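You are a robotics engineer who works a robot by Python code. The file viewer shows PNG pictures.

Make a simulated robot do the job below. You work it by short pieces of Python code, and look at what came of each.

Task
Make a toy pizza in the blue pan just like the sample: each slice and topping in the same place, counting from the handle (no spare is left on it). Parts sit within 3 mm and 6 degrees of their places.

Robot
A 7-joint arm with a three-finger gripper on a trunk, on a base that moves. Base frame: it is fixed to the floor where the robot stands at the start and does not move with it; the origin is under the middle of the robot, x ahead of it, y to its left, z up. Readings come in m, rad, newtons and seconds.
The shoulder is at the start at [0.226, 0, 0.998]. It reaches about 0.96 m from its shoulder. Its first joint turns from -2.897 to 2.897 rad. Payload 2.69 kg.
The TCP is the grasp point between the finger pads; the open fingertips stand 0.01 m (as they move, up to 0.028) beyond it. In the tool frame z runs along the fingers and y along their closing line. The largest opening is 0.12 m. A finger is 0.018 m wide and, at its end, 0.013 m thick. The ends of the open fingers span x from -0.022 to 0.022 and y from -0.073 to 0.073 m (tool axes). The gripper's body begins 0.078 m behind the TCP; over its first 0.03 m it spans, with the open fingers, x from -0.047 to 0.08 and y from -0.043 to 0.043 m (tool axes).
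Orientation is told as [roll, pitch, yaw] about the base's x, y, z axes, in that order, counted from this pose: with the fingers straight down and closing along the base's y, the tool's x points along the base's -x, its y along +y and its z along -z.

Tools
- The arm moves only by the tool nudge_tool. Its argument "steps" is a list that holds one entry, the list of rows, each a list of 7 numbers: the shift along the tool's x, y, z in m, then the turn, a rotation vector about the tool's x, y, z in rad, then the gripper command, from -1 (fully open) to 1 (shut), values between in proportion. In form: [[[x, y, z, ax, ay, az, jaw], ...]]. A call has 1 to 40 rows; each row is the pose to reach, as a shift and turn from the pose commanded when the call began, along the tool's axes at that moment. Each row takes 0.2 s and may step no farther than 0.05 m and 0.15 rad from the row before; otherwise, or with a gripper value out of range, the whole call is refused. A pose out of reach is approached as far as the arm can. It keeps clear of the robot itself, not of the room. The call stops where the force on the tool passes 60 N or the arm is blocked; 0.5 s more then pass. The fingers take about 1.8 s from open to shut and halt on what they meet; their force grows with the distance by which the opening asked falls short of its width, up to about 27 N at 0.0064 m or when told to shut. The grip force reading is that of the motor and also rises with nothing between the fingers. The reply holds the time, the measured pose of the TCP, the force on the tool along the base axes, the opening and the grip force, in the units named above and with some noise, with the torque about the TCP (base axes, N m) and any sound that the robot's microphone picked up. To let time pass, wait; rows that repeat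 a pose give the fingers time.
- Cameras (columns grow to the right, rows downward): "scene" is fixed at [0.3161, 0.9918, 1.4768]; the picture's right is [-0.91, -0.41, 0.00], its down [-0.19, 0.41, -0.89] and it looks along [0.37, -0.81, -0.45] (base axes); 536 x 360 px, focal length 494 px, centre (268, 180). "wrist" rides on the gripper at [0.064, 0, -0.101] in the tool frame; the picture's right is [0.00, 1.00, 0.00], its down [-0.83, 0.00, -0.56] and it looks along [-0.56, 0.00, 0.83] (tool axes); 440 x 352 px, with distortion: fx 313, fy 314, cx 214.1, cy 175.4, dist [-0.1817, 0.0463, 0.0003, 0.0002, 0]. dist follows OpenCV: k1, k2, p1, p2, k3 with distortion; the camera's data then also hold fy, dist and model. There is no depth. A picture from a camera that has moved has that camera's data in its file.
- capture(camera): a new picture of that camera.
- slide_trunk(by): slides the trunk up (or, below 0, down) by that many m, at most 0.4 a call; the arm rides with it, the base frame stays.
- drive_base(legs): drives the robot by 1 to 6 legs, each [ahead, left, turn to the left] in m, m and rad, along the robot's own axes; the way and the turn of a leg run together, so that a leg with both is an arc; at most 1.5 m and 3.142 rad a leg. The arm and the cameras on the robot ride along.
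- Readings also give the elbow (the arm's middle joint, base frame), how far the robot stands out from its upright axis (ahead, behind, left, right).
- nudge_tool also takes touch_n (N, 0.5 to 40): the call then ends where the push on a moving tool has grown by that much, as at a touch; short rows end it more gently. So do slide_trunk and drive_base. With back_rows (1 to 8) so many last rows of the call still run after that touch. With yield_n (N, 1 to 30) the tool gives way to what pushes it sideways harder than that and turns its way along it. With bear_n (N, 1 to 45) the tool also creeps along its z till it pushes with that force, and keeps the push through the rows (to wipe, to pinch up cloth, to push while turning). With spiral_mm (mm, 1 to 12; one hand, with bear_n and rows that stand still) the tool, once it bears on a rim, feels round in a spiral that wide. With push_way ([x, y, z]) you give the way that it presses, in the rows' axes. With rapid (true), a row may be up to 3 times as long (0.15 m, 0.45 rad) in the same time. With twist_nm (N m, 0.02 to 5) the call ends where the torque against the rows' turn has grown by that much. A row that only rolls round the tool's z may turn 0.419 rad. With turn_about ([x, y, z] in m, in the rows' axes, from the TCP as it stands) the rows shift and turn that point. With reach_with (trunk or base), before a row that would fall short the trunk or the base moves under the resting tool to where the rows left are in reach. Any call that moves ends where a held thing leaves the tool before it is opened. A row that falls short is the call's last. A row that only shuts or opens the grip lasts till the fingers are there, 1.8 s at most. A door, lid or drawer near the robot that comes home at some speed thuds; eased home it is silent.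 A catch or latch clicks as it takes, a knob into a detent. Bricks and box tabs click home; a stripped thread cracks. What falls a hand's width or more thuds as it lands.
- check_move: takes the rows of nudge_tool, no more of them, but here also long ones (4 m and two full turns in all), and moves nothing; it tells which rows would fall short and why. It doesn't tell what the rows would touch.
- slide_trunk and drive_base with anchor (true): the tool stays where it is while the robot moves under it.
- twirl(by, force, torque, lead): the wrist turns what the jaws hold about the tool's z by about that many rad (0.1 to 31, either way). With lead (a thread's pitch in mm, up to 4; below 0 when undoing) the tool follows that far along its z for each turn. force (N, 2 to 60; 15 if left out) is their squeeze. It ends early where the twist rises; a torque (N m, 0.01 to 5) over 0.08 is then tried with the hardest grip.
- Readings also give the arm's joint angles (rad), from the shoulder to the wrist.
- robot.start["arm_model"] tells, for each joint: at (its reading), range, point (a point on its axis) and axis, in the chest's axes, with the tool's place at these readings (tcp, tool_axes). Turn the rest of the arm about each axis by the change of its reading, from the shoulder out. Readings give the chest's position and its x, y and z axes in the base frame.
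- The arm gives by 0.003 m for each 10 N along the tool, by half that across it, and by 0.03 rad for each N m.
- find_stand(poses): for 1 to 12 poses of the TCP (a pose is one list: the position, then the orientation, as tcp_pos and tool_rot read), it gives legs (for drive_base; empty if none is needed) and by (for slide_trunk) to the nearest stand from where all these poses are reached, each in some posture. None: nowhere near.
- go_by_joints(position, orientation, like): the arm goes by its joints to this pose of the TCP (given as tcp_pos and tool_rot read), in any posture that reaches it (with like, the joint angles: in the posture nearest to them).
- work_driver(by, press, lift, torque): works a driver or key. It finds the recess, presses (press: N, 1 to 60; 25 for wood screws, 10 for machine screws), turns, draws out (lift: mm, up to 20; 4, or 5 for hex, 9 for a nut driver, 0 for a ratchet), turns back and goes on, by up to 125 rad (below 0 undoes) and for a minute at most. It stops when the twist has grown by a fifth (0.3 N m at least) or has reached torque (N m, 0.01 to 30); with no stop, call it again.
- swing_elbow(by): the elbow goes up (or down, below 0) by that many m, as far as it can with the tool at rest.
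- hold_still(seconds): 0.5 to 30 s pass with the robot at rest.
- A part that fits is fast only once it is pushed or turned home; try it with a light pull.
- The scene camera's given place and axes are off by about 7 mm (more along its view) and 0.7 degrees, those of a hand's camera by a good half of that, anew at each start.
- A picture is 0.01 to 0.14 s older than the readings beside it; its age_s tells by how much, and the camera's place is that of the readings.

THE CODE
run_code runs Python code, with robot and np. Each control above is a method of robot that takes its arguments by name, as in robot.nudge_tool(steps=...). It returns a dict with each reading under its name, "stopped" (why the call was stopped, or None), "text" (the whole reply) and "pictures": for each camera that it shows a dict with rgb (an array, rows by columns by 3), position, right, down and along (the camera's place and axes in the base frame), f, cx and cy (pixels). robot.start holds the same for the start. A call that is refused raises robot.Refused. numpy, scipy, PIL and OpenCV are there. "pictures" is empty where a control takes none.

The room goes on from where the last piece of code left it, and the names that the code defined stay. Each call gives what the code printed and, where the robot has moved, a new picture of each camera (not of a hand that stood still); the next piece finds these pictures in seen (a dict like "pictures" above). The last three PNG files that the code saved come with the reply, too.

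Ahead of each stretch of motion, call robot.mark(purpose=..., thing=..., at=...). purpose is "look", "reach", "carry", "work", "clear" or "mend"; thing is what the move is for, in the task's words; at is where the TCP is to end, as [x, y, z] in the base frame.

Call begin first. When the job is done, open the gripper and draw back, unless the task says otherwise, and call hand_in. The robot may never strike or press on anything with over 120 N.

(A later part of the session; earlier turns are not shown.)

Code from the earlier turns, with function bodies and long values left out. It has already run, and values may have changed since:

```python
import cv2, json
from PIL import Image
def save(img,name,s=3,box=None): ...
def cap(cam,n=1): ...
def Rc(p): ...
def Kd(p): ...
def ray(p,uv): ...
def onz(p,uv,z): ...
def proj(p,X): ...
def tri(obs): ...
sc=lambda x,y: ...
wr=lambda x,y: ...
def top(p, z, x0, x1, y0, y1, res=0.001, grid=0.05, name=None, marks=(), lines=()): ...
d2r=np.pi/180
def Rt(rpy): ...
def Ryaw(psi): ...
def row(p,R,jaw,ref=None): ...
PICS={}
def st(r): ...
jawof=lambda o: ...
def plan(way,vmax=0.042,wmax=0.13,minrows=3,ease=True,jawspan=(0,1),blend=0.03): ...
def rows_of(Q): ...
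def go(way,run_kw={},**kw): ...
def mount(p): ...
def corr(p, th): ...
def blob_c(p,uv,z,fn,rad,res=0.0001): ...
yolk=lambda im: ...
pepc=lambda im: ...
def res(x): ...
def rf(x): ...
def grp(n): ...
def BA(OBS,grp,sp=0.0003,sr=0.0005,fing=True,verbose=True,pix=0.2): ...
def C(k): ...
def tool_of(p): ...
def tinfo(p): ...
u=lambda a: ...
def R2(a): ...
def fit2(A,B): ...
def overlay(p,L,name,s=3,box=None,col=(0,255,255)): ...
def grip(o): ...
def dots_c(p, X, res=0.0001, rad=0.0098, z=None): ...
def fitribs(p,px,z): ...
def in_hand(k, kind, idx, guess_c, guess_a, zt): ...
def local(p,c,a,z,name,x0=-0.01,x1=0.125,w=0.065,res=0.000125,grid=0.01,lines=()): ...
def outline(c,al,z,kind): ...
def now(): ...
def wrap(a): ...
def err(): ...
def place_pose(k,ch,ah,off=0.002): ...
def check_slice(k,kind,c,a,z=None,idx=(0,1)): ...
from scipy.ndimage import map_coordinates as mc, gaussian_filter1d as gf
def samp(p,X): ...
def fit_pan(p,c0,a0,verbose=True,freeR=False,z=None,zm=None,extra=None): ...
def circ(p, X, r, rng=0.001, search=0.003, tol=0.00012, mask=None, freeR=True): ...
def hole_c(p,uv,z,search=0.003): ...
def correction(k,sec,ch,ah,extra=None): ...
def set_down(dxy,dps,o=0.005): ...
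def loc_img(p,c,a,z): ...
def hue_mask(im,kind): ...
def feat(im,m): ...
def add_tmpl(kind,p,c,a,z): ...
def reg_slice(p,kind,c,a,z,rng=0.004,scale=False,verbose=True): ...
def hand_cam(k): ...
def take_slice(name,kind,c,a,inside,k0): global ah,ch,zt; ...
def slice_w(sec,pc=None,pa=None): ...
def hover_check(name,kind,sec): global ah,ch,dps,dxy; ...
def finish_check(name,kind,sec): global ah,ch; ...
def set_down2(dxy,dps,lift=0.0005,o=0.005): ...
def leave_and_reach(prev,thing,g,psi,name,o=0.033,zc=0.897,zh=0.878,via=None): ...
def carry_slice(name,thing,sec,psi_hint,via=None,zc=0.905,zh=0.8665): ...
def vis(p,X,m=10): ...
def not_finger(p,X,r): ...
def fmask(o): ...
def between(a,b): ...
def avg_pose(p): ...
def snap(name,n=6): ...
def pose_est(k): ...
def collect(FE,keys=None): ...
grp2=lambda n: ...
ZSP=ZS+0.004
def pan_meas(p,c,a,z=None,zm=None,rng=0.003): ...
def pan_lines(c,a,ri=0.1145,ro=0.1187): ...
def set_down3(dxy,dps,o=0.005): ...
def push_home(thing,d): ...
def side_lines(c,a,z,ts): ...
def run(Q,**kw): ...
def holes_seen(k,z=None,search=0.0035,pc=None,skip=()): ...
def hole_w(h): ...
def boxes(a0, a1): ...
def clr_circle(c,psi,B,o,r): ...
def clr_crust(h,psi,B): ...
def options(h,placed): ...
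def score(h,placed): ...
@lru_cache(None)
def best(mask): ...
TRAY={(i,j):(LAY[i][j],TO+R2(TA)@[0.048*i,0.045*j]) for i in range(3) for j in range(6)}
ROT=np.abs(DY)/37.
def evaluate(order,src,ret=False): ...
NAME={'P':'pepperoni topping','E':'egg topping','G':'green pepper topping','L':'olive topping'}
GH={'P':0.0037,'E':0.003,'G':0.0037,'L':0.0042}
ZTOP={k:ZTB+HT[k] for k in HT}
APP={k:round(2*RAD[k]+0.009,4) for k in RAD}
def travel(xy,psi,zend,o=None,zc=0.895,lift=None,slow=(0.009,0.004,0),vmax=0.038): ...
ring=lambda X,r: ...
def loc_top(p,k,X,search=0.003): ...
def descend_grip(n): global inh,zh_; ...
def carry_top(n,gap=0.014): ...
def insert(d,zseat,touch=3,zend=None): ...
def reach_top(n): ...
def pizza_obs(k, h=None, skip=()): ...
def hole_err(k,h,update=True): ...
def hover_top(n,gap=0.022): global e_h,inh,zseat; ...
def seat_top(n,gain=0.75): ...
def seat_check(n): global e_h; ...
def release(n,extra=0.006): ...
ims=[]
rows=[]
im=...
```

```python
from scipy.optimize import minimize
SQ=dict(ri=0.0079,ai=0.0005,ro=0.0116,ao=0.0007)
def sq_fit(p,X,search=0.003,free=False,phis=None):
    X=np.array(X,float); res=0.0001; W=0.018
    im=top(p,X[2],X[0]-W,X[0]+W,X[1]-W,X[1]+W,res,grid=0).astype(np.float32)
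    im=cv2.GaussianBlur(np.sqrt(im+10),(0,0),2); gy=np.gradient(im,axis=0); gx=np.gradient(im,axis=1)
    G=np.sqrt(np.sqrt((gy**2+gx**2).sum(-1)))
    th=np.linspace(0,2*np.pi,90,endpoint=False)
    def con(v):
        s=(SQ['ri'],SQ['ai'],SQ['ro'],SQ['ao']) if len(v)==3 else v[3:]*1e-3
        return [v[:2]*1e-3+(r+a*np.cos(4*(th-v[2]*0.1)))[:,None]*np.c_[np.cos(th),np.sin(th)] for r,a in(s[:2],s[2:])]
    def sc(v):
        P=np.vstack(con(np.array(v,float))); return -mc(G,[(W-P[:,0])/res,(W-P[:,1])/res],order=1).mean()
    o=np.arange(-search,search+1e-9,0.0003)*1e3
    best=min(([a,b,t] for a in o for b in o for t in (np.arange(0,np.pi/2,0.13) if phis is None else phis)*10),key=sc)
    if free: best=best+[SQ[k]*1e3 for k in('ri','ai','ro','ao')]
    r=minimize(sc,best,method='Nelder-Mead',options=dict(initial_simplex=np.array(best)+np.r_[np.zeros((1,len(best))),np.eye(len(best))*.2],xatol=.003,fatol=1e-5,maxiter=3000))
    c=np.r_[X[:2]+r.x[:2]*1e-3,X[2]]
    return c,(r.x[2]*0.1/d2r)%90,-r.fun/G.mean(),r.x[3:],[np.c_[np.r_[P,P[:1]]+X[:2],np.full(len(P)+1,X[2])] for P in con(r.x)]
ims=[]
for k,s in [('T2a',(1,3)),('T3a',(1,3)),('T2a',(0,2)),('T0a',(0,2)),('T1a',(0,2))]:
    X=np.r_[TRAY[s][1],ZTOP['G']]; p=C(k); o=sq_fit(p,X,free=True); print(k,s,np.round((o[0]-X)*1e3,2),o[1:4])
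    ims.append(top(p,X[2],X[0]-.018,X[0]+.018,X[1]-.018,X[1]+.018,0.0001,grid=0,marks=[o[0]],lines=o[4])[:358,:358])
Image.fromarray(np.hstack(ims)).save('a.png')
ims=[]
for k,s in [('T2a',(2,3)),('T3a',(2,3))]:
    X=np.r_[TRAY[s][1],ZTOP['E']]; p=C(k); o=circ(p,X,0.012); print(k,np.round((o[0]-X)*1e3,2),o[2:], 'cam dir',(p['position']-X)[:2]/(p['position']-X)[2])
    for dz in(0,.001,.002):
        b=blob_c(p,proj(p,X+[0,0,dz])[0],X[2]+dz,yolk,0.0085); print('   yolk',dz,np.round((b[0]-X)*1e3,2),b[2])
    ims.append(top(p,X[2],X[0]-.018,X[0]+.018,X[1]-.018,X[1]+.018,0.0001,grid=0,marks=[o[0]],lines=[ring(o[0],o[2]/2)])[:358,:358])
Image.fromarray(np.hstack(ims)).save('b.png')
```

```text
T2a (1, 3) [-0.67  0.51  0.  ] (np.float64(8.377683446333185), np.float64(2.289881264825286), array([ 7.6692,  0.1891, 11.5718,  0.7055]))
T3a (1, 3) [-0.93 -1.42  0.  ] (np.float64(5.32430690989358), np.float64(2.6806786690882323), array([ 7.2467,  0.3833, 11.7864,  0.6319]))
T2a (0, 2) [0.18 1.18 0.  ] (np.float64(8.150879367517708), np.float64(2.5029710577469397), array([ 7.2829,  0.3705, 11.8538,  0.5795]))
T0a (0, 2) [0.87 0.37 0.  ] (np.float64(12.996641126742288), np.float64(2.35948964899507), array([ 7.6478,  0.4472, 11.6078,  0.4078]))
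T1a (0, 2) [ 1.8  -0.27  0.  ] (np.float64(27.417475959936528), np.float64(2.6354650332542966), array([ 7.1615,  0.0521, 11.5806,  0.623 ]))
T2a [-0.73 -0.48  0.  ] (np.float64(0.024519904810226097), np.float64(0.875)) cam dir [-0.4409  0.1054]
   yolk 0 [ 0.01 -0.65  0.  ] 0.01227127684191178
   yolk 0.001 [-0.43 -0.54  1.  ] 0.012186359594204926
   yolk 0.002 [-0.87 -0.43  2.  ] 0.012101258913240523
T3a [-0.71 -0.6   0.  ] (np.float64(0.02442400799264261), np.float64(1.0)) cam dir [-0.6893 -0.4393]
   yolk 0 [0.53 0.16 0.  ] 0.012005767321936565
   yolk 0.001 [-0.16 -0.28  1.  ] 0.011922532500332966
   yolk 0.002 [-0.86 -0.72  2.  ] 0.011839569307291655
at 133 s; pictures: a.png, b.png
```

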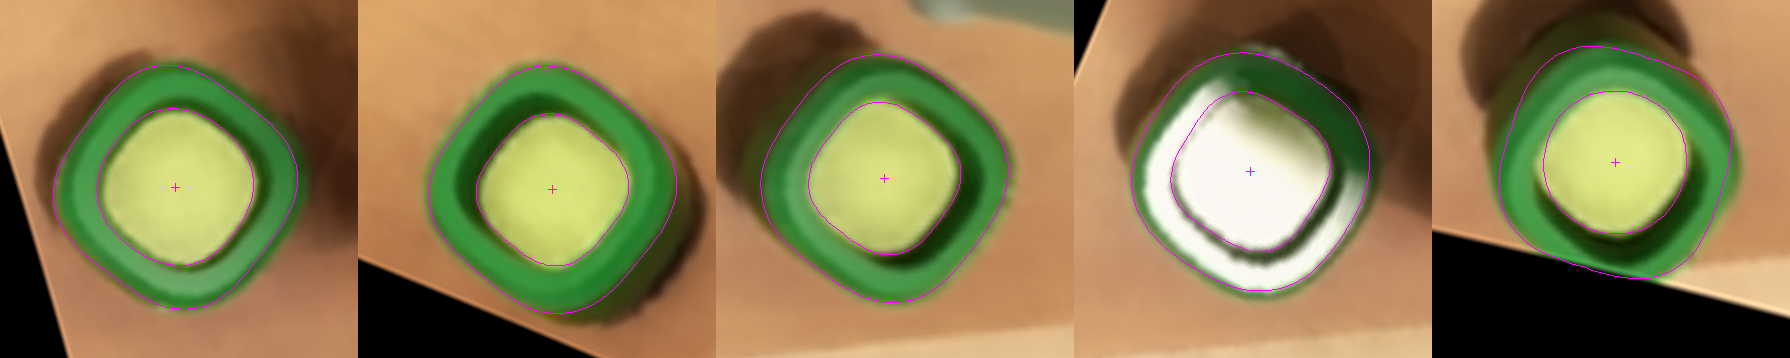

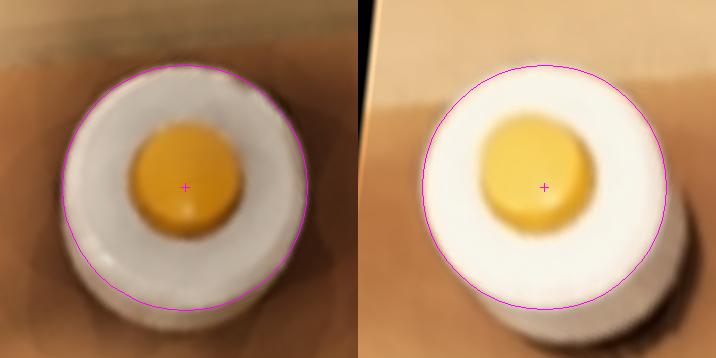

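```python
def pep_ang(p,c):
    res=0.0001; W=0.0098; im=top(p,c[2],c[0]-W,c[0]+W,c[1]-W,c[1]+W,res,grid=0).astype(float)
    yy,xx=np.mgrid[:im.shape[0],:im.shape[1]]; z=(W-yy*res)+1j*(W-xx*res); w=pepc(im+1e-3)*(abs(z)<W)
    return (np.angle((w*z**4).sum())/4/d2r)%90
for k,s in [('T2a',(1,3)),('T3a',(1,3)),('T2a',(0,2)),('T1a',(0,2))]:
    X=np.r_[TRAY[s][1],ZTOP['G']]; p=C(k); print(k,s,'cam dir',(p['position']-X)[:2]/(p['position']-X)[2])
    for dz in(0,-.001,-.0015,-.002):
        b=blob_c(p,proj(p,X+[0,0,dz])[0],X[2]+dz,pepc,0.0098); print('   ',dz,np.round((b[0]-X)*1e3,2),round(b[2],4),round(pep_ang(p,b[0]),1))
```

```text
T2a (1, 3) cam dir [-0.1113  0.1416]
    0 [-0.98  0.09  0.  ] 0.0156 6.3
    -0.001 [-0.87 -0.05 -1.  ] 0.0157 6.2
    -0.0015 [-0.82 -0.12 -1.5 ] 0.0158 6.2
    -0.002 [-0.77 -0.19 -2.  ] 0.0158 6.2
T3a (1, 3) cam dir [-0.3603 -0.4069]
    0 [-0.98 -1.47  0.  ] 0.0149 6.6
    -0.001 [-0.63 -1.08 -1.  ] 0.015 6.6
    -0.0015 [-0.45 -0.88 -1.5 ] 0.0151 6.6
    -0.002 [-0.28 -0.68 -2.  ] 0.0151 6.6
T2a (0, 2) cam dir [0.1882 0.4889]
    0 [0.13 1.35 0.  ] 0.0153 5.0
    -0.001 [-0.06  0.87 -1.  ] 0.0154 5.1
    -0.0015 [-0.15  0.63 -1.5 ] 0.0155 5.1
    -0.002 [-0.24  0.39 -2.  ] 0.0155 5.1
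T1a (0, 2) cam dir [0.6401 0.2264]
code9:22: RuntimeWarning: invalid value encountered in divide
  pepc=lambda im: np.clip((im[...,0]/im[...,1]-0.62)/0.15,0,1)
Traceback (most recent call last):
  File "code82", line 8, in <module>
    b=blob_c(p,proj(p,X+[0,0,dz])[0],X[2]+dz,pepc,0.0098); print('   ',dz,np.round((b[0]-X)*1e3,2),round(b[2],4),round(pep_ang(p,b[0]),1))
  File "code9", line 16, in blob_c
    im=top(p,z,c[0]-rad,c[0]+rad,c[1]-rad,c[1]+rad,res,grid=0).astype(float)
       ~~~^^^^^^^^^^^^^^^^^^^^^^^^^^^^^^^^^^^^^^^^^^^^^^^^^^^^
  File "code3", line 4, in top
    xs=np.arange(x1,x0,-res); ys=np.arange(y1,y0,-res)
ValueError: arange: cannot compute length
at 133 s; pictures: none, as the robot has not moved
```

```python
pepc=lambda im: np.clip(((im[...,0]+1e-3)/(im[...,1]+1)-0.62)/0.15,0,1)
yolk=lambda im: np.clip(((im[...,0]-im[...,2])/(im[...,0]+1)-0.25)/0.2,0,1)
yolk2=lambda im: np.clip(((im[...,0]-im[...,2])/(im[...,0]+1)-0.38)/0.2,0,1)
_loc_top=loc_top
def loc_top(p,k,X,search=0.003):
    X=np.array(X,float)
    if k in 'PL': return _loc_top(p,k,X,search)
    if k=='G':
        Y=X+[0,0,-0.0016]; b=blob_c(p,proj(p,Y)[0],Y[2],pepc,0.0098); b=blob_c(p,b[1],Y[2],pepc,0.0095)
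        return np.r_[b[0][:2],X[2]],abs(b[2]-0.015)<0.0009,('floor',round(b[2]*1e3,2),round(pep_ang(p,b[0]),1))
    if k=='E':
        Y=X+[0,0,0.0018]; b=blob_c(p,proj(p,Y)[0],Y[2],yolk2,0.0088); b=blob_c(p,b[1],Y[2],yolk2,0.008); c=np.r_[b[0][:2],X[2]]
        o=circ(p,c,0.0122,search=0.001,freeR=False); d=(o[0]-c)[:2]
        if o[3]>0.6 and np.linalg.norm(d)<0.0008: c[:2]+=d/2
        return c,abs(b[2]-0.0116)<0.0011,('yolk',round(b[2]*1e3,2),'rim',np.round(d*1e3,2).tolist(),round(o[3],2))
for k,s in [('T2a',(2,3)),('T3a',(2,3)),('T2a',(0,2)),('T3a',(1,3))]:
    print(loc_top(C(k),TRAY[s][0],np.r_[TRAY[s][1]+[.001,-.001],ZTOP[TRAY[s][0]]]))
reach_top(4)
print(loc_top(C('T4a'),'G',np.r_[TRAY[(0,2)][1],ZTOP['G']]),pose_est('T4a'))
save(PICS['T4a']['rgb'],'a.png',3)
```

```text
(array([0.7132, 0.2181, 0.831 ]), np.True_, ('yolk', np.float64(11.54), 'rim', [0.13, -0.06], np.float64(0.88)))
(array([0.7133, 0.2179, 0.831 ]), np.True_, ('yolk', np.float64(11.05), 'rim', [0.09, 0.09], np.float64(1.0)))
(array([0.6232, 0.1642, 0.832 ]), np.True_, ('floor', np.float64(15.43), np.float64(5.1)))
(array([0.6659, 0.2126, 0.832 ]), np.True_, ('floor', np.float64(15.08), np.float64(6.5)))
t 135.2 p [0.6224 0.1637 0.8733] cmd [0.6245 0.1636 0.873 ] -72.0 F [0.5, -0.3, 0.6] T [-0.01, 0.03, 0.02] open 0.0336 ff 0.0 q [0.785, 1.862, -1.278, 2.463, -1.159, 1.522, -0.176]
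(array([0.6232, 0.1633, 0.832 ]), np.True_, ('floor', np.float64(14.95), np.float64(8.0))) [0.6235 0.1625 0.874 ]
at 135 s; pictures: scene, wrist, a.png
```

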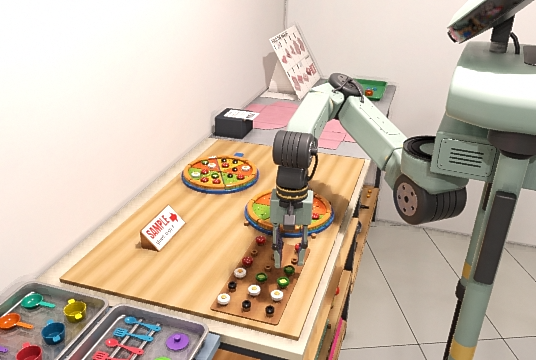

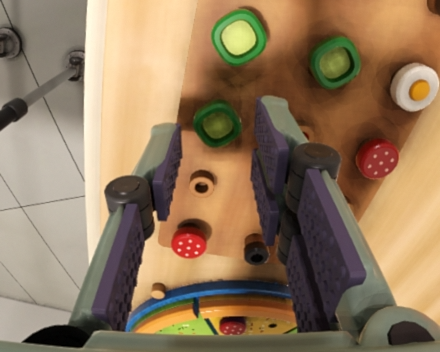

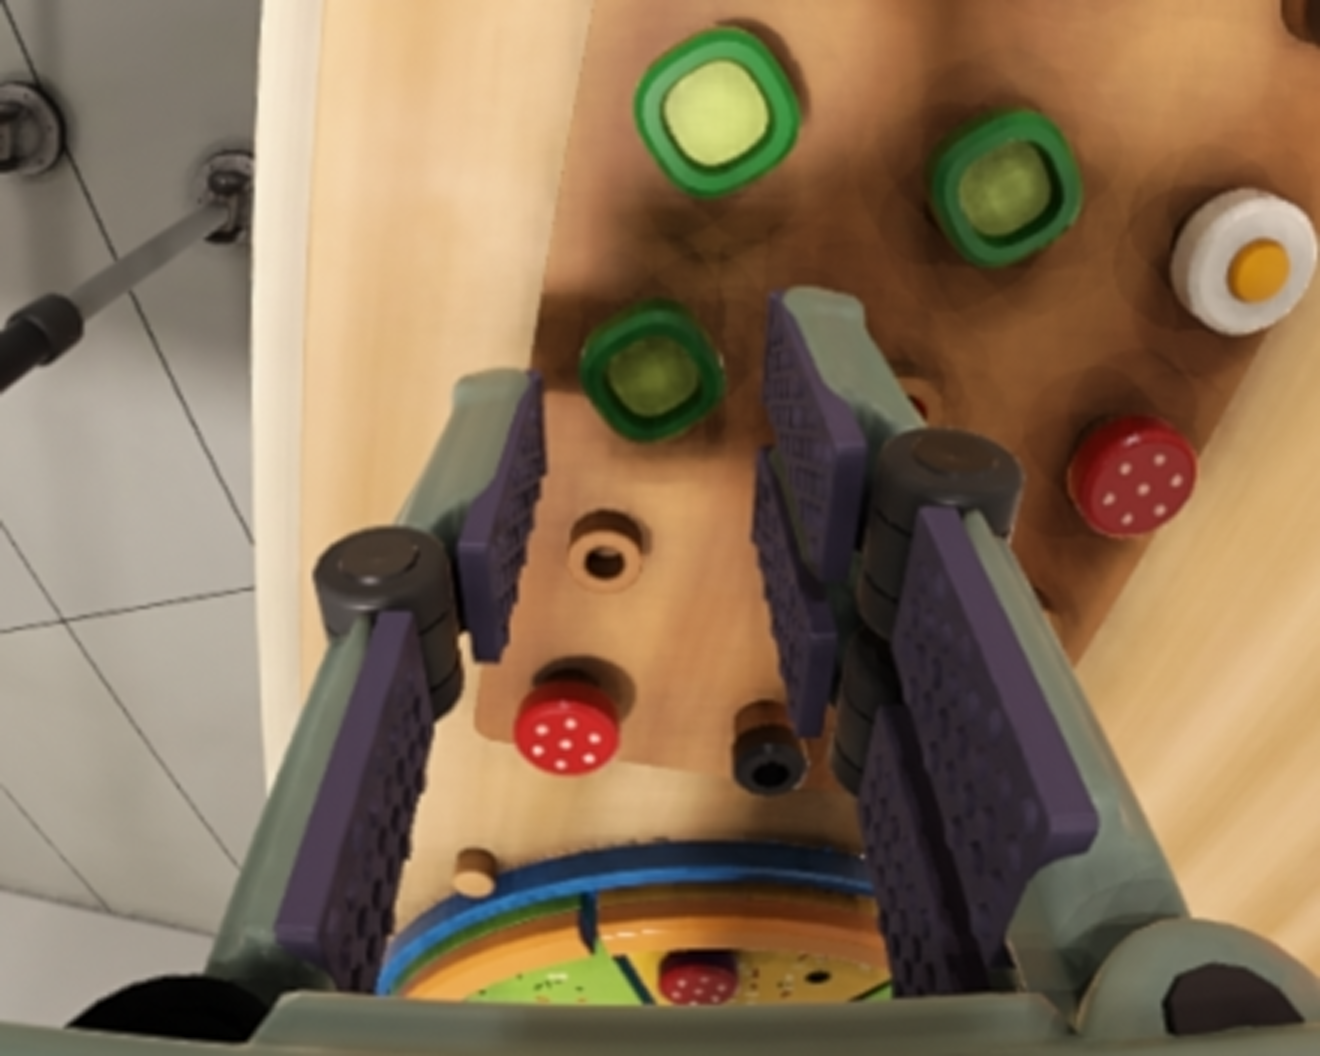

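```python
print(list(PICS.keys()))
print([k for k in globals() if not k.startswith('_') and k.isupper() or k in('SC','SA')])
for nm in ['SC','SA','HL']:
    if nm in globals(): print(nm,globals()[nm])
```

```text
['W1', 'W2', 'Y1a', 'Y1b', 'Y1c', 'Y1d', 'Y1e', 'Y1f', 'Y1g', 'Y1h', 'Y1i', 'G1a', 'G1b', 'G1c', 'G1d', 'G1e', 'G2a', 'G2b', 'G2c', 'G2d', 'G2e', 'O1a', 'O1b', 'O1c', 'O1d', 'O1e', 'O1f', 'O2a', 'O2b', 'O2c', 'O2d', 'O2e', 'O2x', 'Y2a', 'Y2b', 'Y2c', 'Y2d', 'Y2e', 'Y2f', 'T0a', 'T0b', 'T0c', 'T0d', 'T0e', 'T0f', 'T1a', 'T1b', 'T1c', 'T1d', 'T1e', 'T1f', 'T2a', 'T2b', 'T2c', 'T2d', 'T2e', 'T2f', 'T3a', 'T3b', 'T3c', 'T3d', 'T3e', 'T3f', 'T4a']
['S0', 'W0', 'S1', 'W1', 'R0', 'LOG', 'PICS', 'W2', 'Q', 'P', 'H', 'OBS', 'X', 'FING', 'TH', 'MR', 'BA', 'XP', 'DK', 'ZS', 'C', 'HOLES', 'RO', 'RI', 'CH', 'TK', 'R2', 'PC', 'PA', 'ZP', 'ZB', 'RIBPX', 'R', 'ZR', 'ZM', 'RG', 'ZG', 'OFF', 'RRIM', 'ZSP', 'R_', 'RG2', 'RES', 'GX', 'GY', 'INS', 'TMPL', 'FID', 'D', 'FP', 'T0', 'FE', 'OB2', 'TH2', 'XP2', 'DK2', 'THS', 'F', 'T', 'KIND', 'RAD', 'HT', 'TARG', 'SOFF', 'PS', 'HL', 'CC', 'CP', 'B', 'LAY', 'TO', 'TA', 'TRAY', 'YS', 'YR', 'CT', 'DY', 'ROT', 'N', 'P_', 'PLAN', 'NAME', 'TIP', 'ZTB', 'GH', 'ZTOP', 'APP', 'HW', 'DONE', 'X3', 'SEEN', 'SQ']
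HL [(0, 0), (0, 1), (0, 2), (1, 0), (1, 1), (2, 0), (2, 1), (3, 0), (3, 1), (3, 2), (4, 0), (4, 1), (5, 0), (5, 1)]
at 135 s; pictures: none, as the robot has not moved
```

```python
print(ROT if np.size(ROT)<30 else type(ROT))
sc=cap('scene',8); Xs=onz(sc,np.array([220.,172.]),ZSP)[0]; print(Xs)
L=[]
for k in PICS:
    try:
        p=C(k)
        if vis(p,Xs,-10): L.append((k,np.linalg.norm(p['position']-Xs),proj(p,Xs)[0]))
    except Exception as e: print(k,e)
print(L)
ims=[top(C(k),ZSP+0.008,Xs[0]-.14,Xs[0]+.14,Xs[1]-.14,Xs[1]+.16,0.0004,grid=0) for k,_,_ in sorted(L,key=lambda l:l[1])[:4]]
if ims: Image.fromarray(np.hstack(ims[:2])).save('a.png')
if len(ims)>2: Image.fromarray(np.hstack(ims[2:])).save('b.png')
```

```text
<class 'numpy.ndarray'>
[ 0.9933 -0.1624  0.8269]
[('W1', np.float64(0.7651062270054483), array([ 74.0569, 295.9687])), ('W2', np.float64(0.667632239217263), array([ 43.1405, 249.104 ])), ('G2a', np.float64(0.25029490142110505), array([ 88.261 , 238.1432])), ('G2b', np.float64(0.2305124720158141), array([ 73.8612, 271.597 ])), ('G2c', np.float64(0.2300628882340559), array([ 72.7152, 270.5995]))]
at 135 s; pictures: a.png, b.png
```

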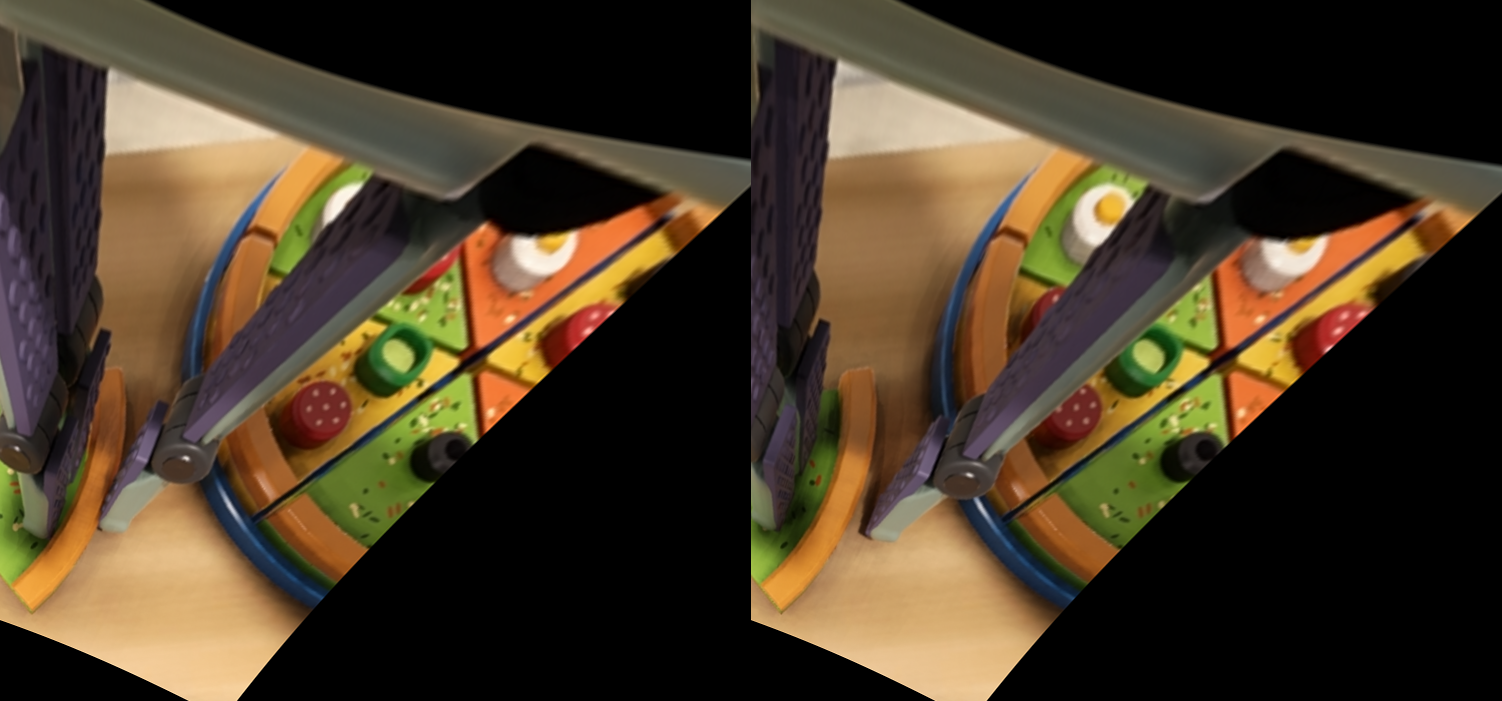

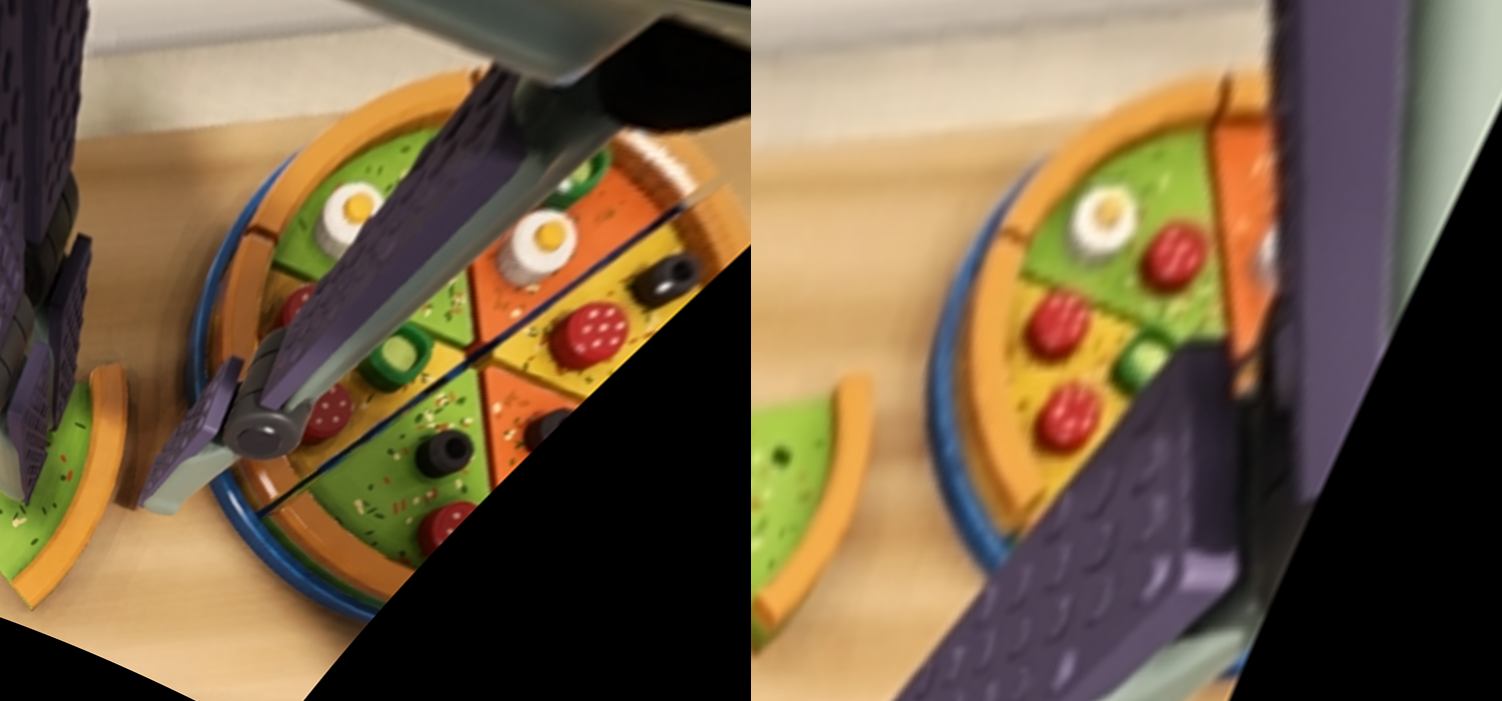

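```python
p=C('G2c'); X=np.array([Xs[0]+.14-355*.0004,Xs[1]+.16-400*.0004,ZSP+.008]); o=sq_fit(p,X,search=0.002); print('sample pepper',o[:3],loc_top(p,'G',X))
ok=descend_grip(4); print(ok)
Image.fromarray(np.hstack([cv2.resize(PICS[k]['rgb'][60:220,130:310],None,fx=4,fy=4,interpolation=cv2.INTER_CUBIC) for k in('T4b','T4c') if k in PICS])).save('a.png')
```

```text
sample pepper (array([ 0.993 , -0.1637,  0.8349]), np.float64(7.904080233292425), np.float64(1.2445570680002094)) (array([ 0.9928, -0.1636,  0.8349]), np.False_, ('floor', np.float64(13.54), np.float64(41.9)))
top [0.6232 0.1633 0.832 ] True ('floor', np.float64(14.95), np.float64(8.0)) corr [-0.3  0.8]
t 136.1 p [0.6232 0.1645 0.8563] cmd [0.6242 0.1643 0.8558] -72.0 F [-0.6, 0.2, 0.3] T [0.02, -0.05, -0.01] open 0.0336 ff 0.0 q [0.777, 1.848, -1.33, 2.478, -1.208, 1.494, -0.164]
at grip True ('floor', np.float64(14.73), np.float64(10.8)) off [0.  0.1]
t 137.0 p [0.6232 0.1645 0.8564] cmd [0.6242 0.1643 0.8558] -72.0 F [-0.7, -0.3, -0.5] T [0.0, -0.01, 0.03] open 0.0239 ff 15.8 q [0.777, 1.848, -1.33, 2.48, -1.208, 1.494, -0.164]
    ['mean force: [-0.27, 0.02, 0.1]']
in hand [ -0.03   0.11 -23.86] True ('floor', np.float64(14.71), np.float64(83.1))
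True
at 137 s; pictures: scene, wrist, a.png
```

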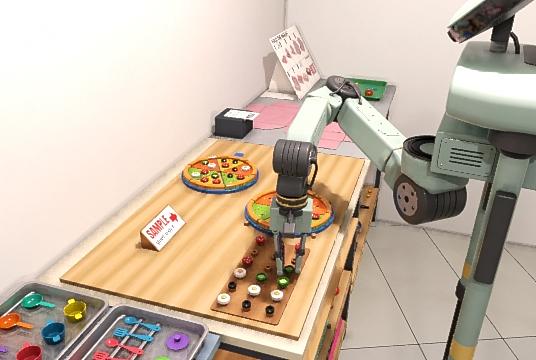

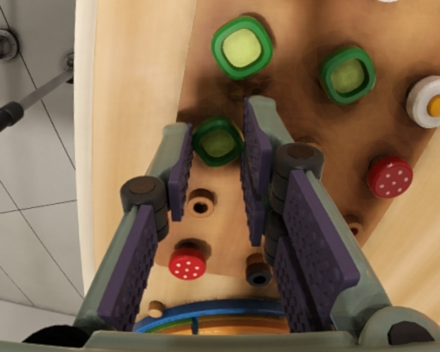

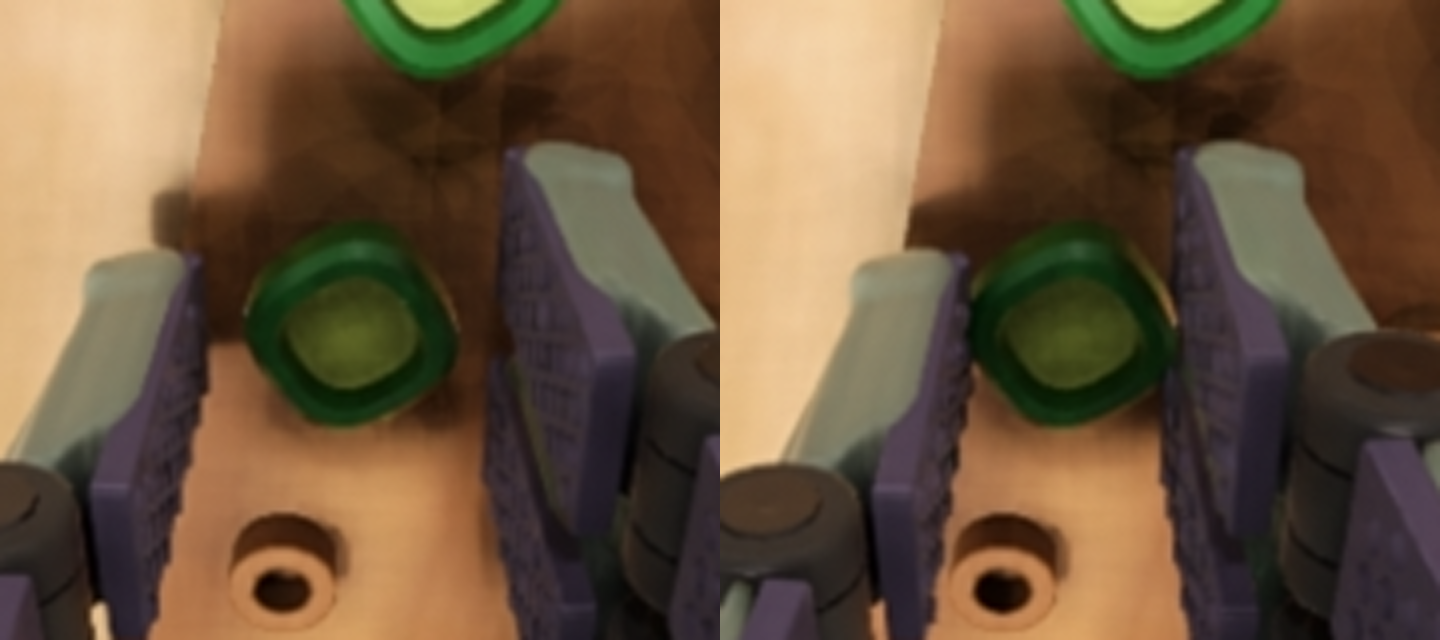

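```python
if hover_top(4): print(seat_top(4))
```

```text
t 139.9 p [ 0.7191 -0.0442  0.8792] cmd [ 0.7207 -0.0439  0.8808] -72.0 F [0.0, 0.4, 0.0] T [0.03, 0.0, -0.02] open 0.0239 ff 15.2 q [1.339, 1.703, -1.276, 2.264, -1.274, 1.71, -0.922]
in hand [ -0.06   0.14 -23.86] True ('floor', np.float64(14.77), np.float64(83.5))
holes {(2, 1): [-0.7, -0.1], (3, 2): [-0.7, -0.4], (4, 0): [-0.2, 0.6]} -> shift needed [-0.83  1.07] z 0.8794
t 142.3 p [ 0.7205 -0.0428  0.8609] cmd [ 0.7201 -0.0431  0.8609] -72.0 F [-0.7, 0.8, 1.2] T [0.01, 0.0, 0.0] open 0.0239 ff 15.3 q [1.339, 1.681, -1.323, 2.286, -1.319, 1.684, -0.911]
    ["stopped in row 9: the force on the tool changed by as much as was asked; the commanded pose now lies on the row's line, as far along as the tool got"]
above seat mm 1.3
in hand [  0.     0.14 -23.86] True ('floor', np.float64(14.57), np.float64(83.8))
holes {(2, 1): [0.4, 0.0], (3, 2): [0.2, -0.0], (4, 0): [-0.0, -0.2]} -> shift needed [-0.05 -1.27] z 0.86
True
at 142 s; pictures: scene, wrist, a.png, b.png
```

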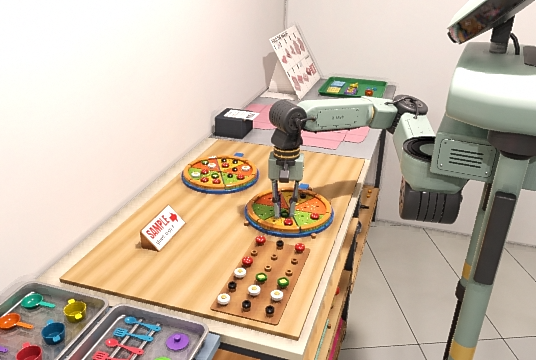

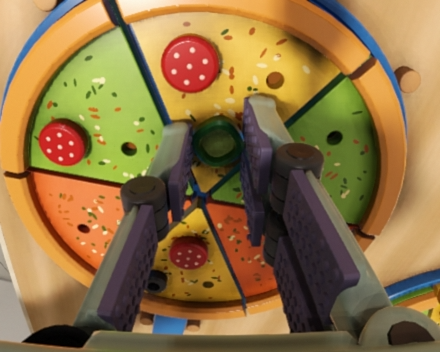

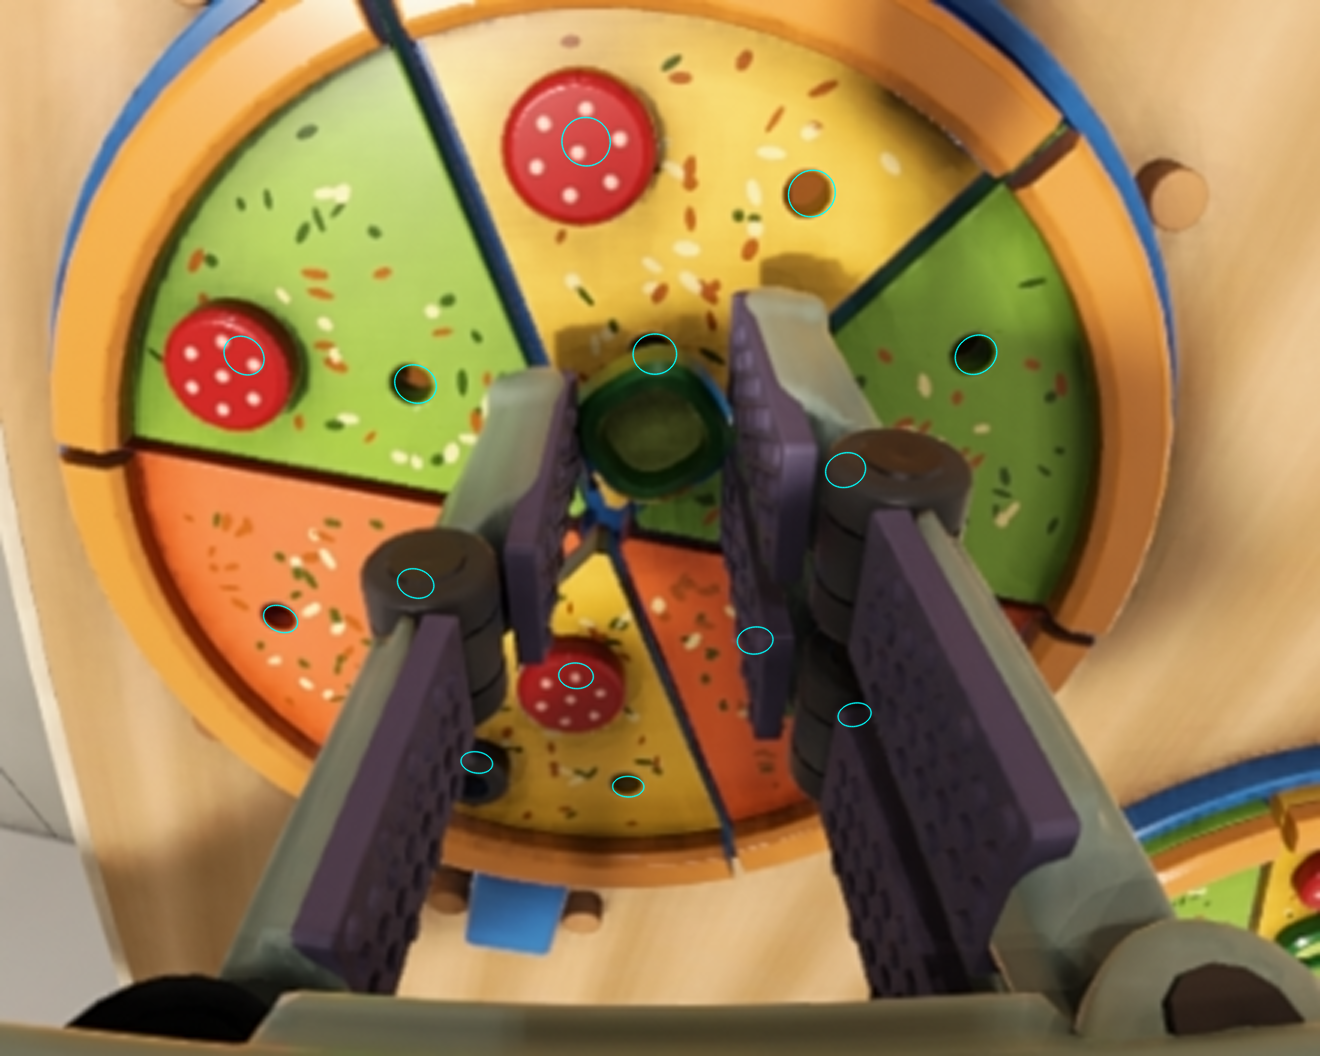

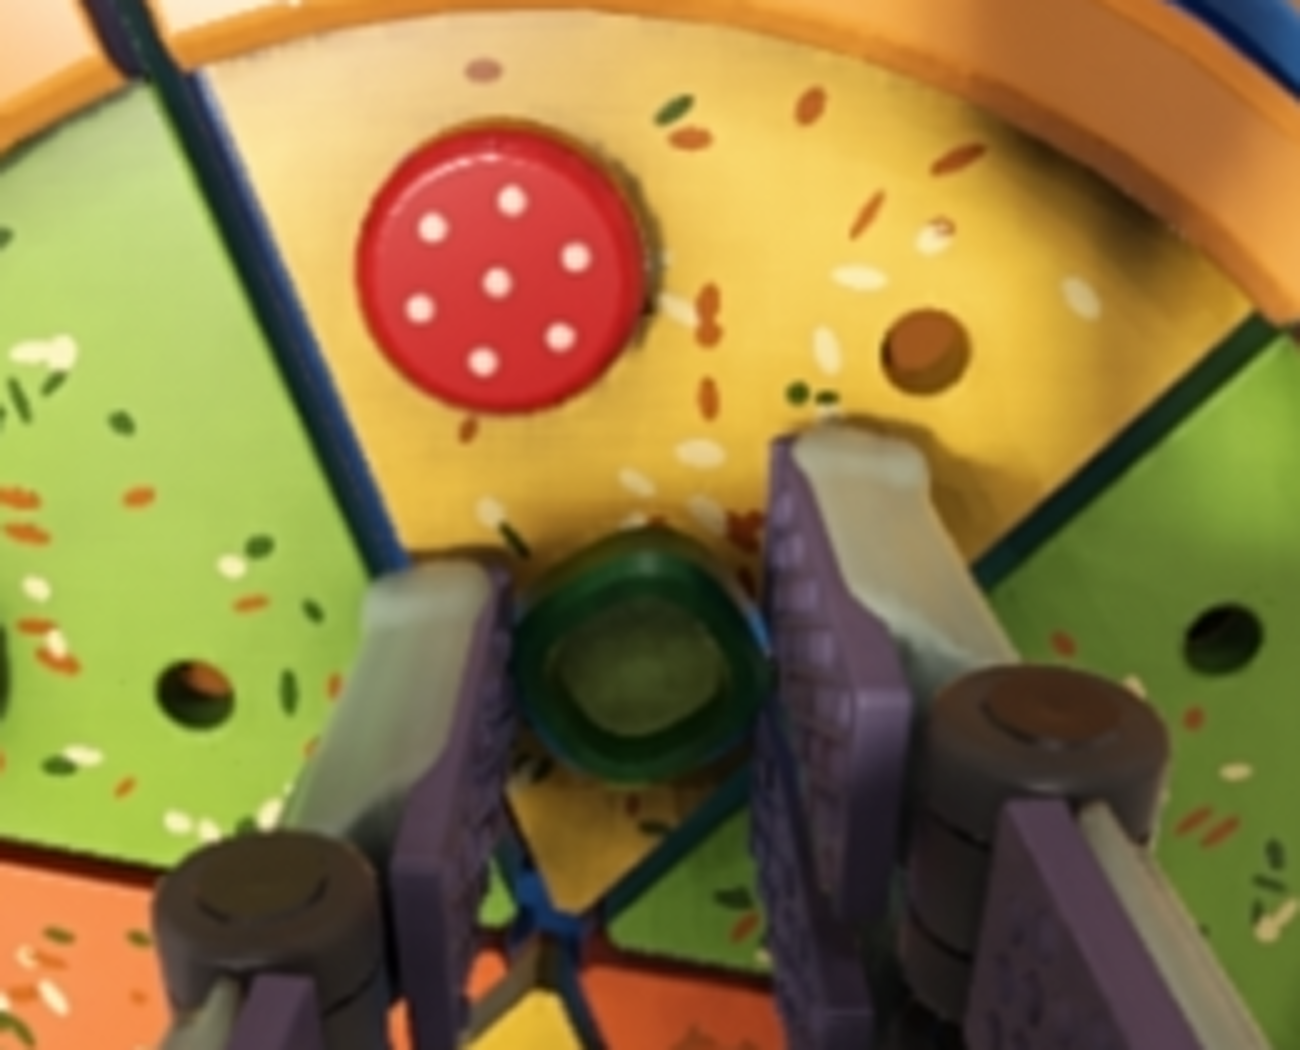

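```python
if release(4):
    reach_top(5); ok=descend_grip(5); print(ok)
Image.fromarray(np.hstack([cv2.resize(PICS[k]['rgb'][60:220,130:310],None,fx=3,fy=3,interpolation=cv2.INTER_CUBIC) for k in('T4f','T5a','T5c') if k in PICS])).save('a.png')
```

```text
t 142.9 p [ 0.7205 -0.0428  0.8609] cmd [ 0.7201 -0.0431  0.8609] -72.0 F [0.2, -0.1, -0.6] T [0.03, 0.0, 0.02] open 0.03 ff 0.1 q [1.339, 1.681, -1.323, 2.286, -1.319, 1.684, -0.911]
    ['mean force: [0.23, 0.26, 0.11]']
after release moved [0.01 0.01] True ('floor', np.float64(14.64), np.float64(83.2))
t 146.0 p [0.6611 0.2581 0.8709] cmd [0.6627 0.2582 0.873 ] -106.0 F [0.6, 0.1, 0.1] T [0.03, 0.02, 0.0] open 0.0329 ff 0.1 q [0.468, 1.899, -1.41, 2.208, -1.211, 1.501, 0.463]
top [0.6613 0.2576 0.831 ] True ('yolk', np.float64(11.48), 'rim', [-0.08, -0.29], np.float64(0.74)) corr [0.  0.4]
t 147.0 p [0.6614 0.258  0.8565] cmd [0.6628 0.2586 0.8565] -106.0 F [-0.2, 0.1, 0.3] T [0.02, 0.0, 0.0] open 0.0329 ff 0.1 q [0.464, 1.885, -1.445, 2.222, -1.246, 1.478, 0.469]
at grip True ('yolk', np.float64(11.55), 'rim', [-0.02, -0.27], np.float64(0.71)) off [-0.3 -0.3]
t 148.1 p [0.6614 0.258  0.8565] cmd [0.6628 0.2586 0.8565] -106.0 F [0.1, 0.4, -1.1] T [0.0, 0.0, -0.01] open 0.0237 ff 15.2 q [0.466, 1.883, -1.445, 2.222, -1.246, 1.478, 0.469]
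    ['mean force: [-0.06, 0.01, -0.23]']
in hand [ -0.25   0.11 -25.28] True ('yolk', np.float64(11.7), 'rim', [0.29, 0.17], np.float64(0.67))
True
at 148 s; pictures: scene, wrist, a.png
```

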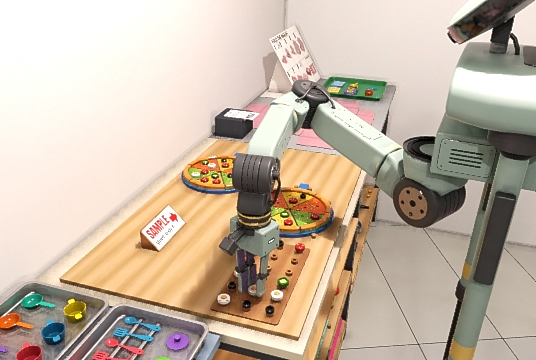

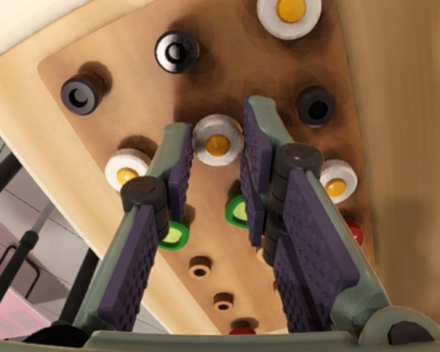

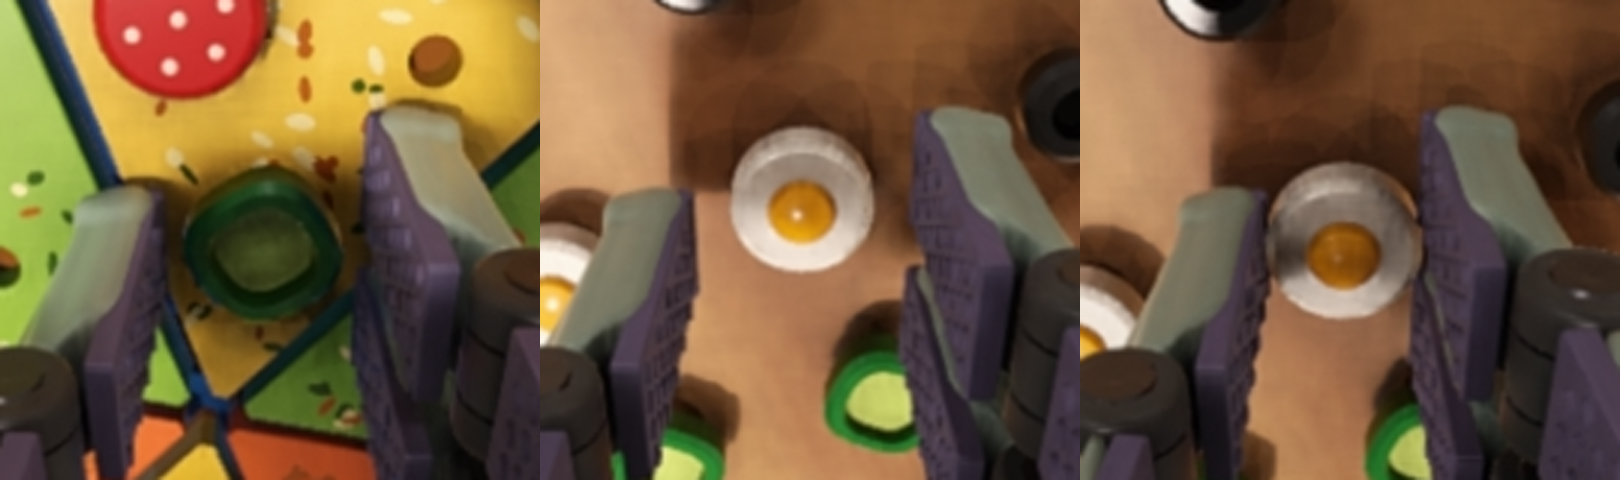

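```python
if hover_top(5): print(seat_top(5))
```

```text
t 151.4 p [ 0.7742 -0.0253  0.8804] cmd [ 0.776  -0.0248  0.8812] -148.0 F [0.4, -0.1, 1.1] T [0.01, 0.02, 0.0] open 0.0237 ff 15.4 q [1.208, 1.813, -1.374, 2.105, -1.26, 1.613, 0.37]
in hand [ -0.31   0.15 -25.28] True ('yolk', np.float64(11.5), 'rim', [0.26, -0.15], np.float64(0.6))
holes {(1, 1): [-0.6, 0.5]} -> shift needed [0.35 0.81] z 0.88
t 153.6 p [ 0.7745 -0.0246  0.8624] cmd [ 0.7762 -0.0242  0.8624] -148.0 F [-0.9, 0.1, 0.6] T [0.0, 0.02, 0.01] open 0.0237 ff 15.6 q [1.206, 1.794, -1.41, 2.121, -1.295, 1.587, 0.375]
    ["stopped in row 8: the force on the tool changed by as much as was asked; the commanded pose now lies on the row's line, as far along as the tool got"]
above seat mm 3.3
in hand [ -0.23   0.14 -25.28] True ('yolk', np.float64(11.4), 'rim', [0.1, -0.03], np.float64(0.65))
holes {(1, 1): [-0.9, -0.1]} -> shift needed [-0.11 -0.14] z 0.8624
False
at 154 s; pictures: scene, wrist, a.png, b.png
```

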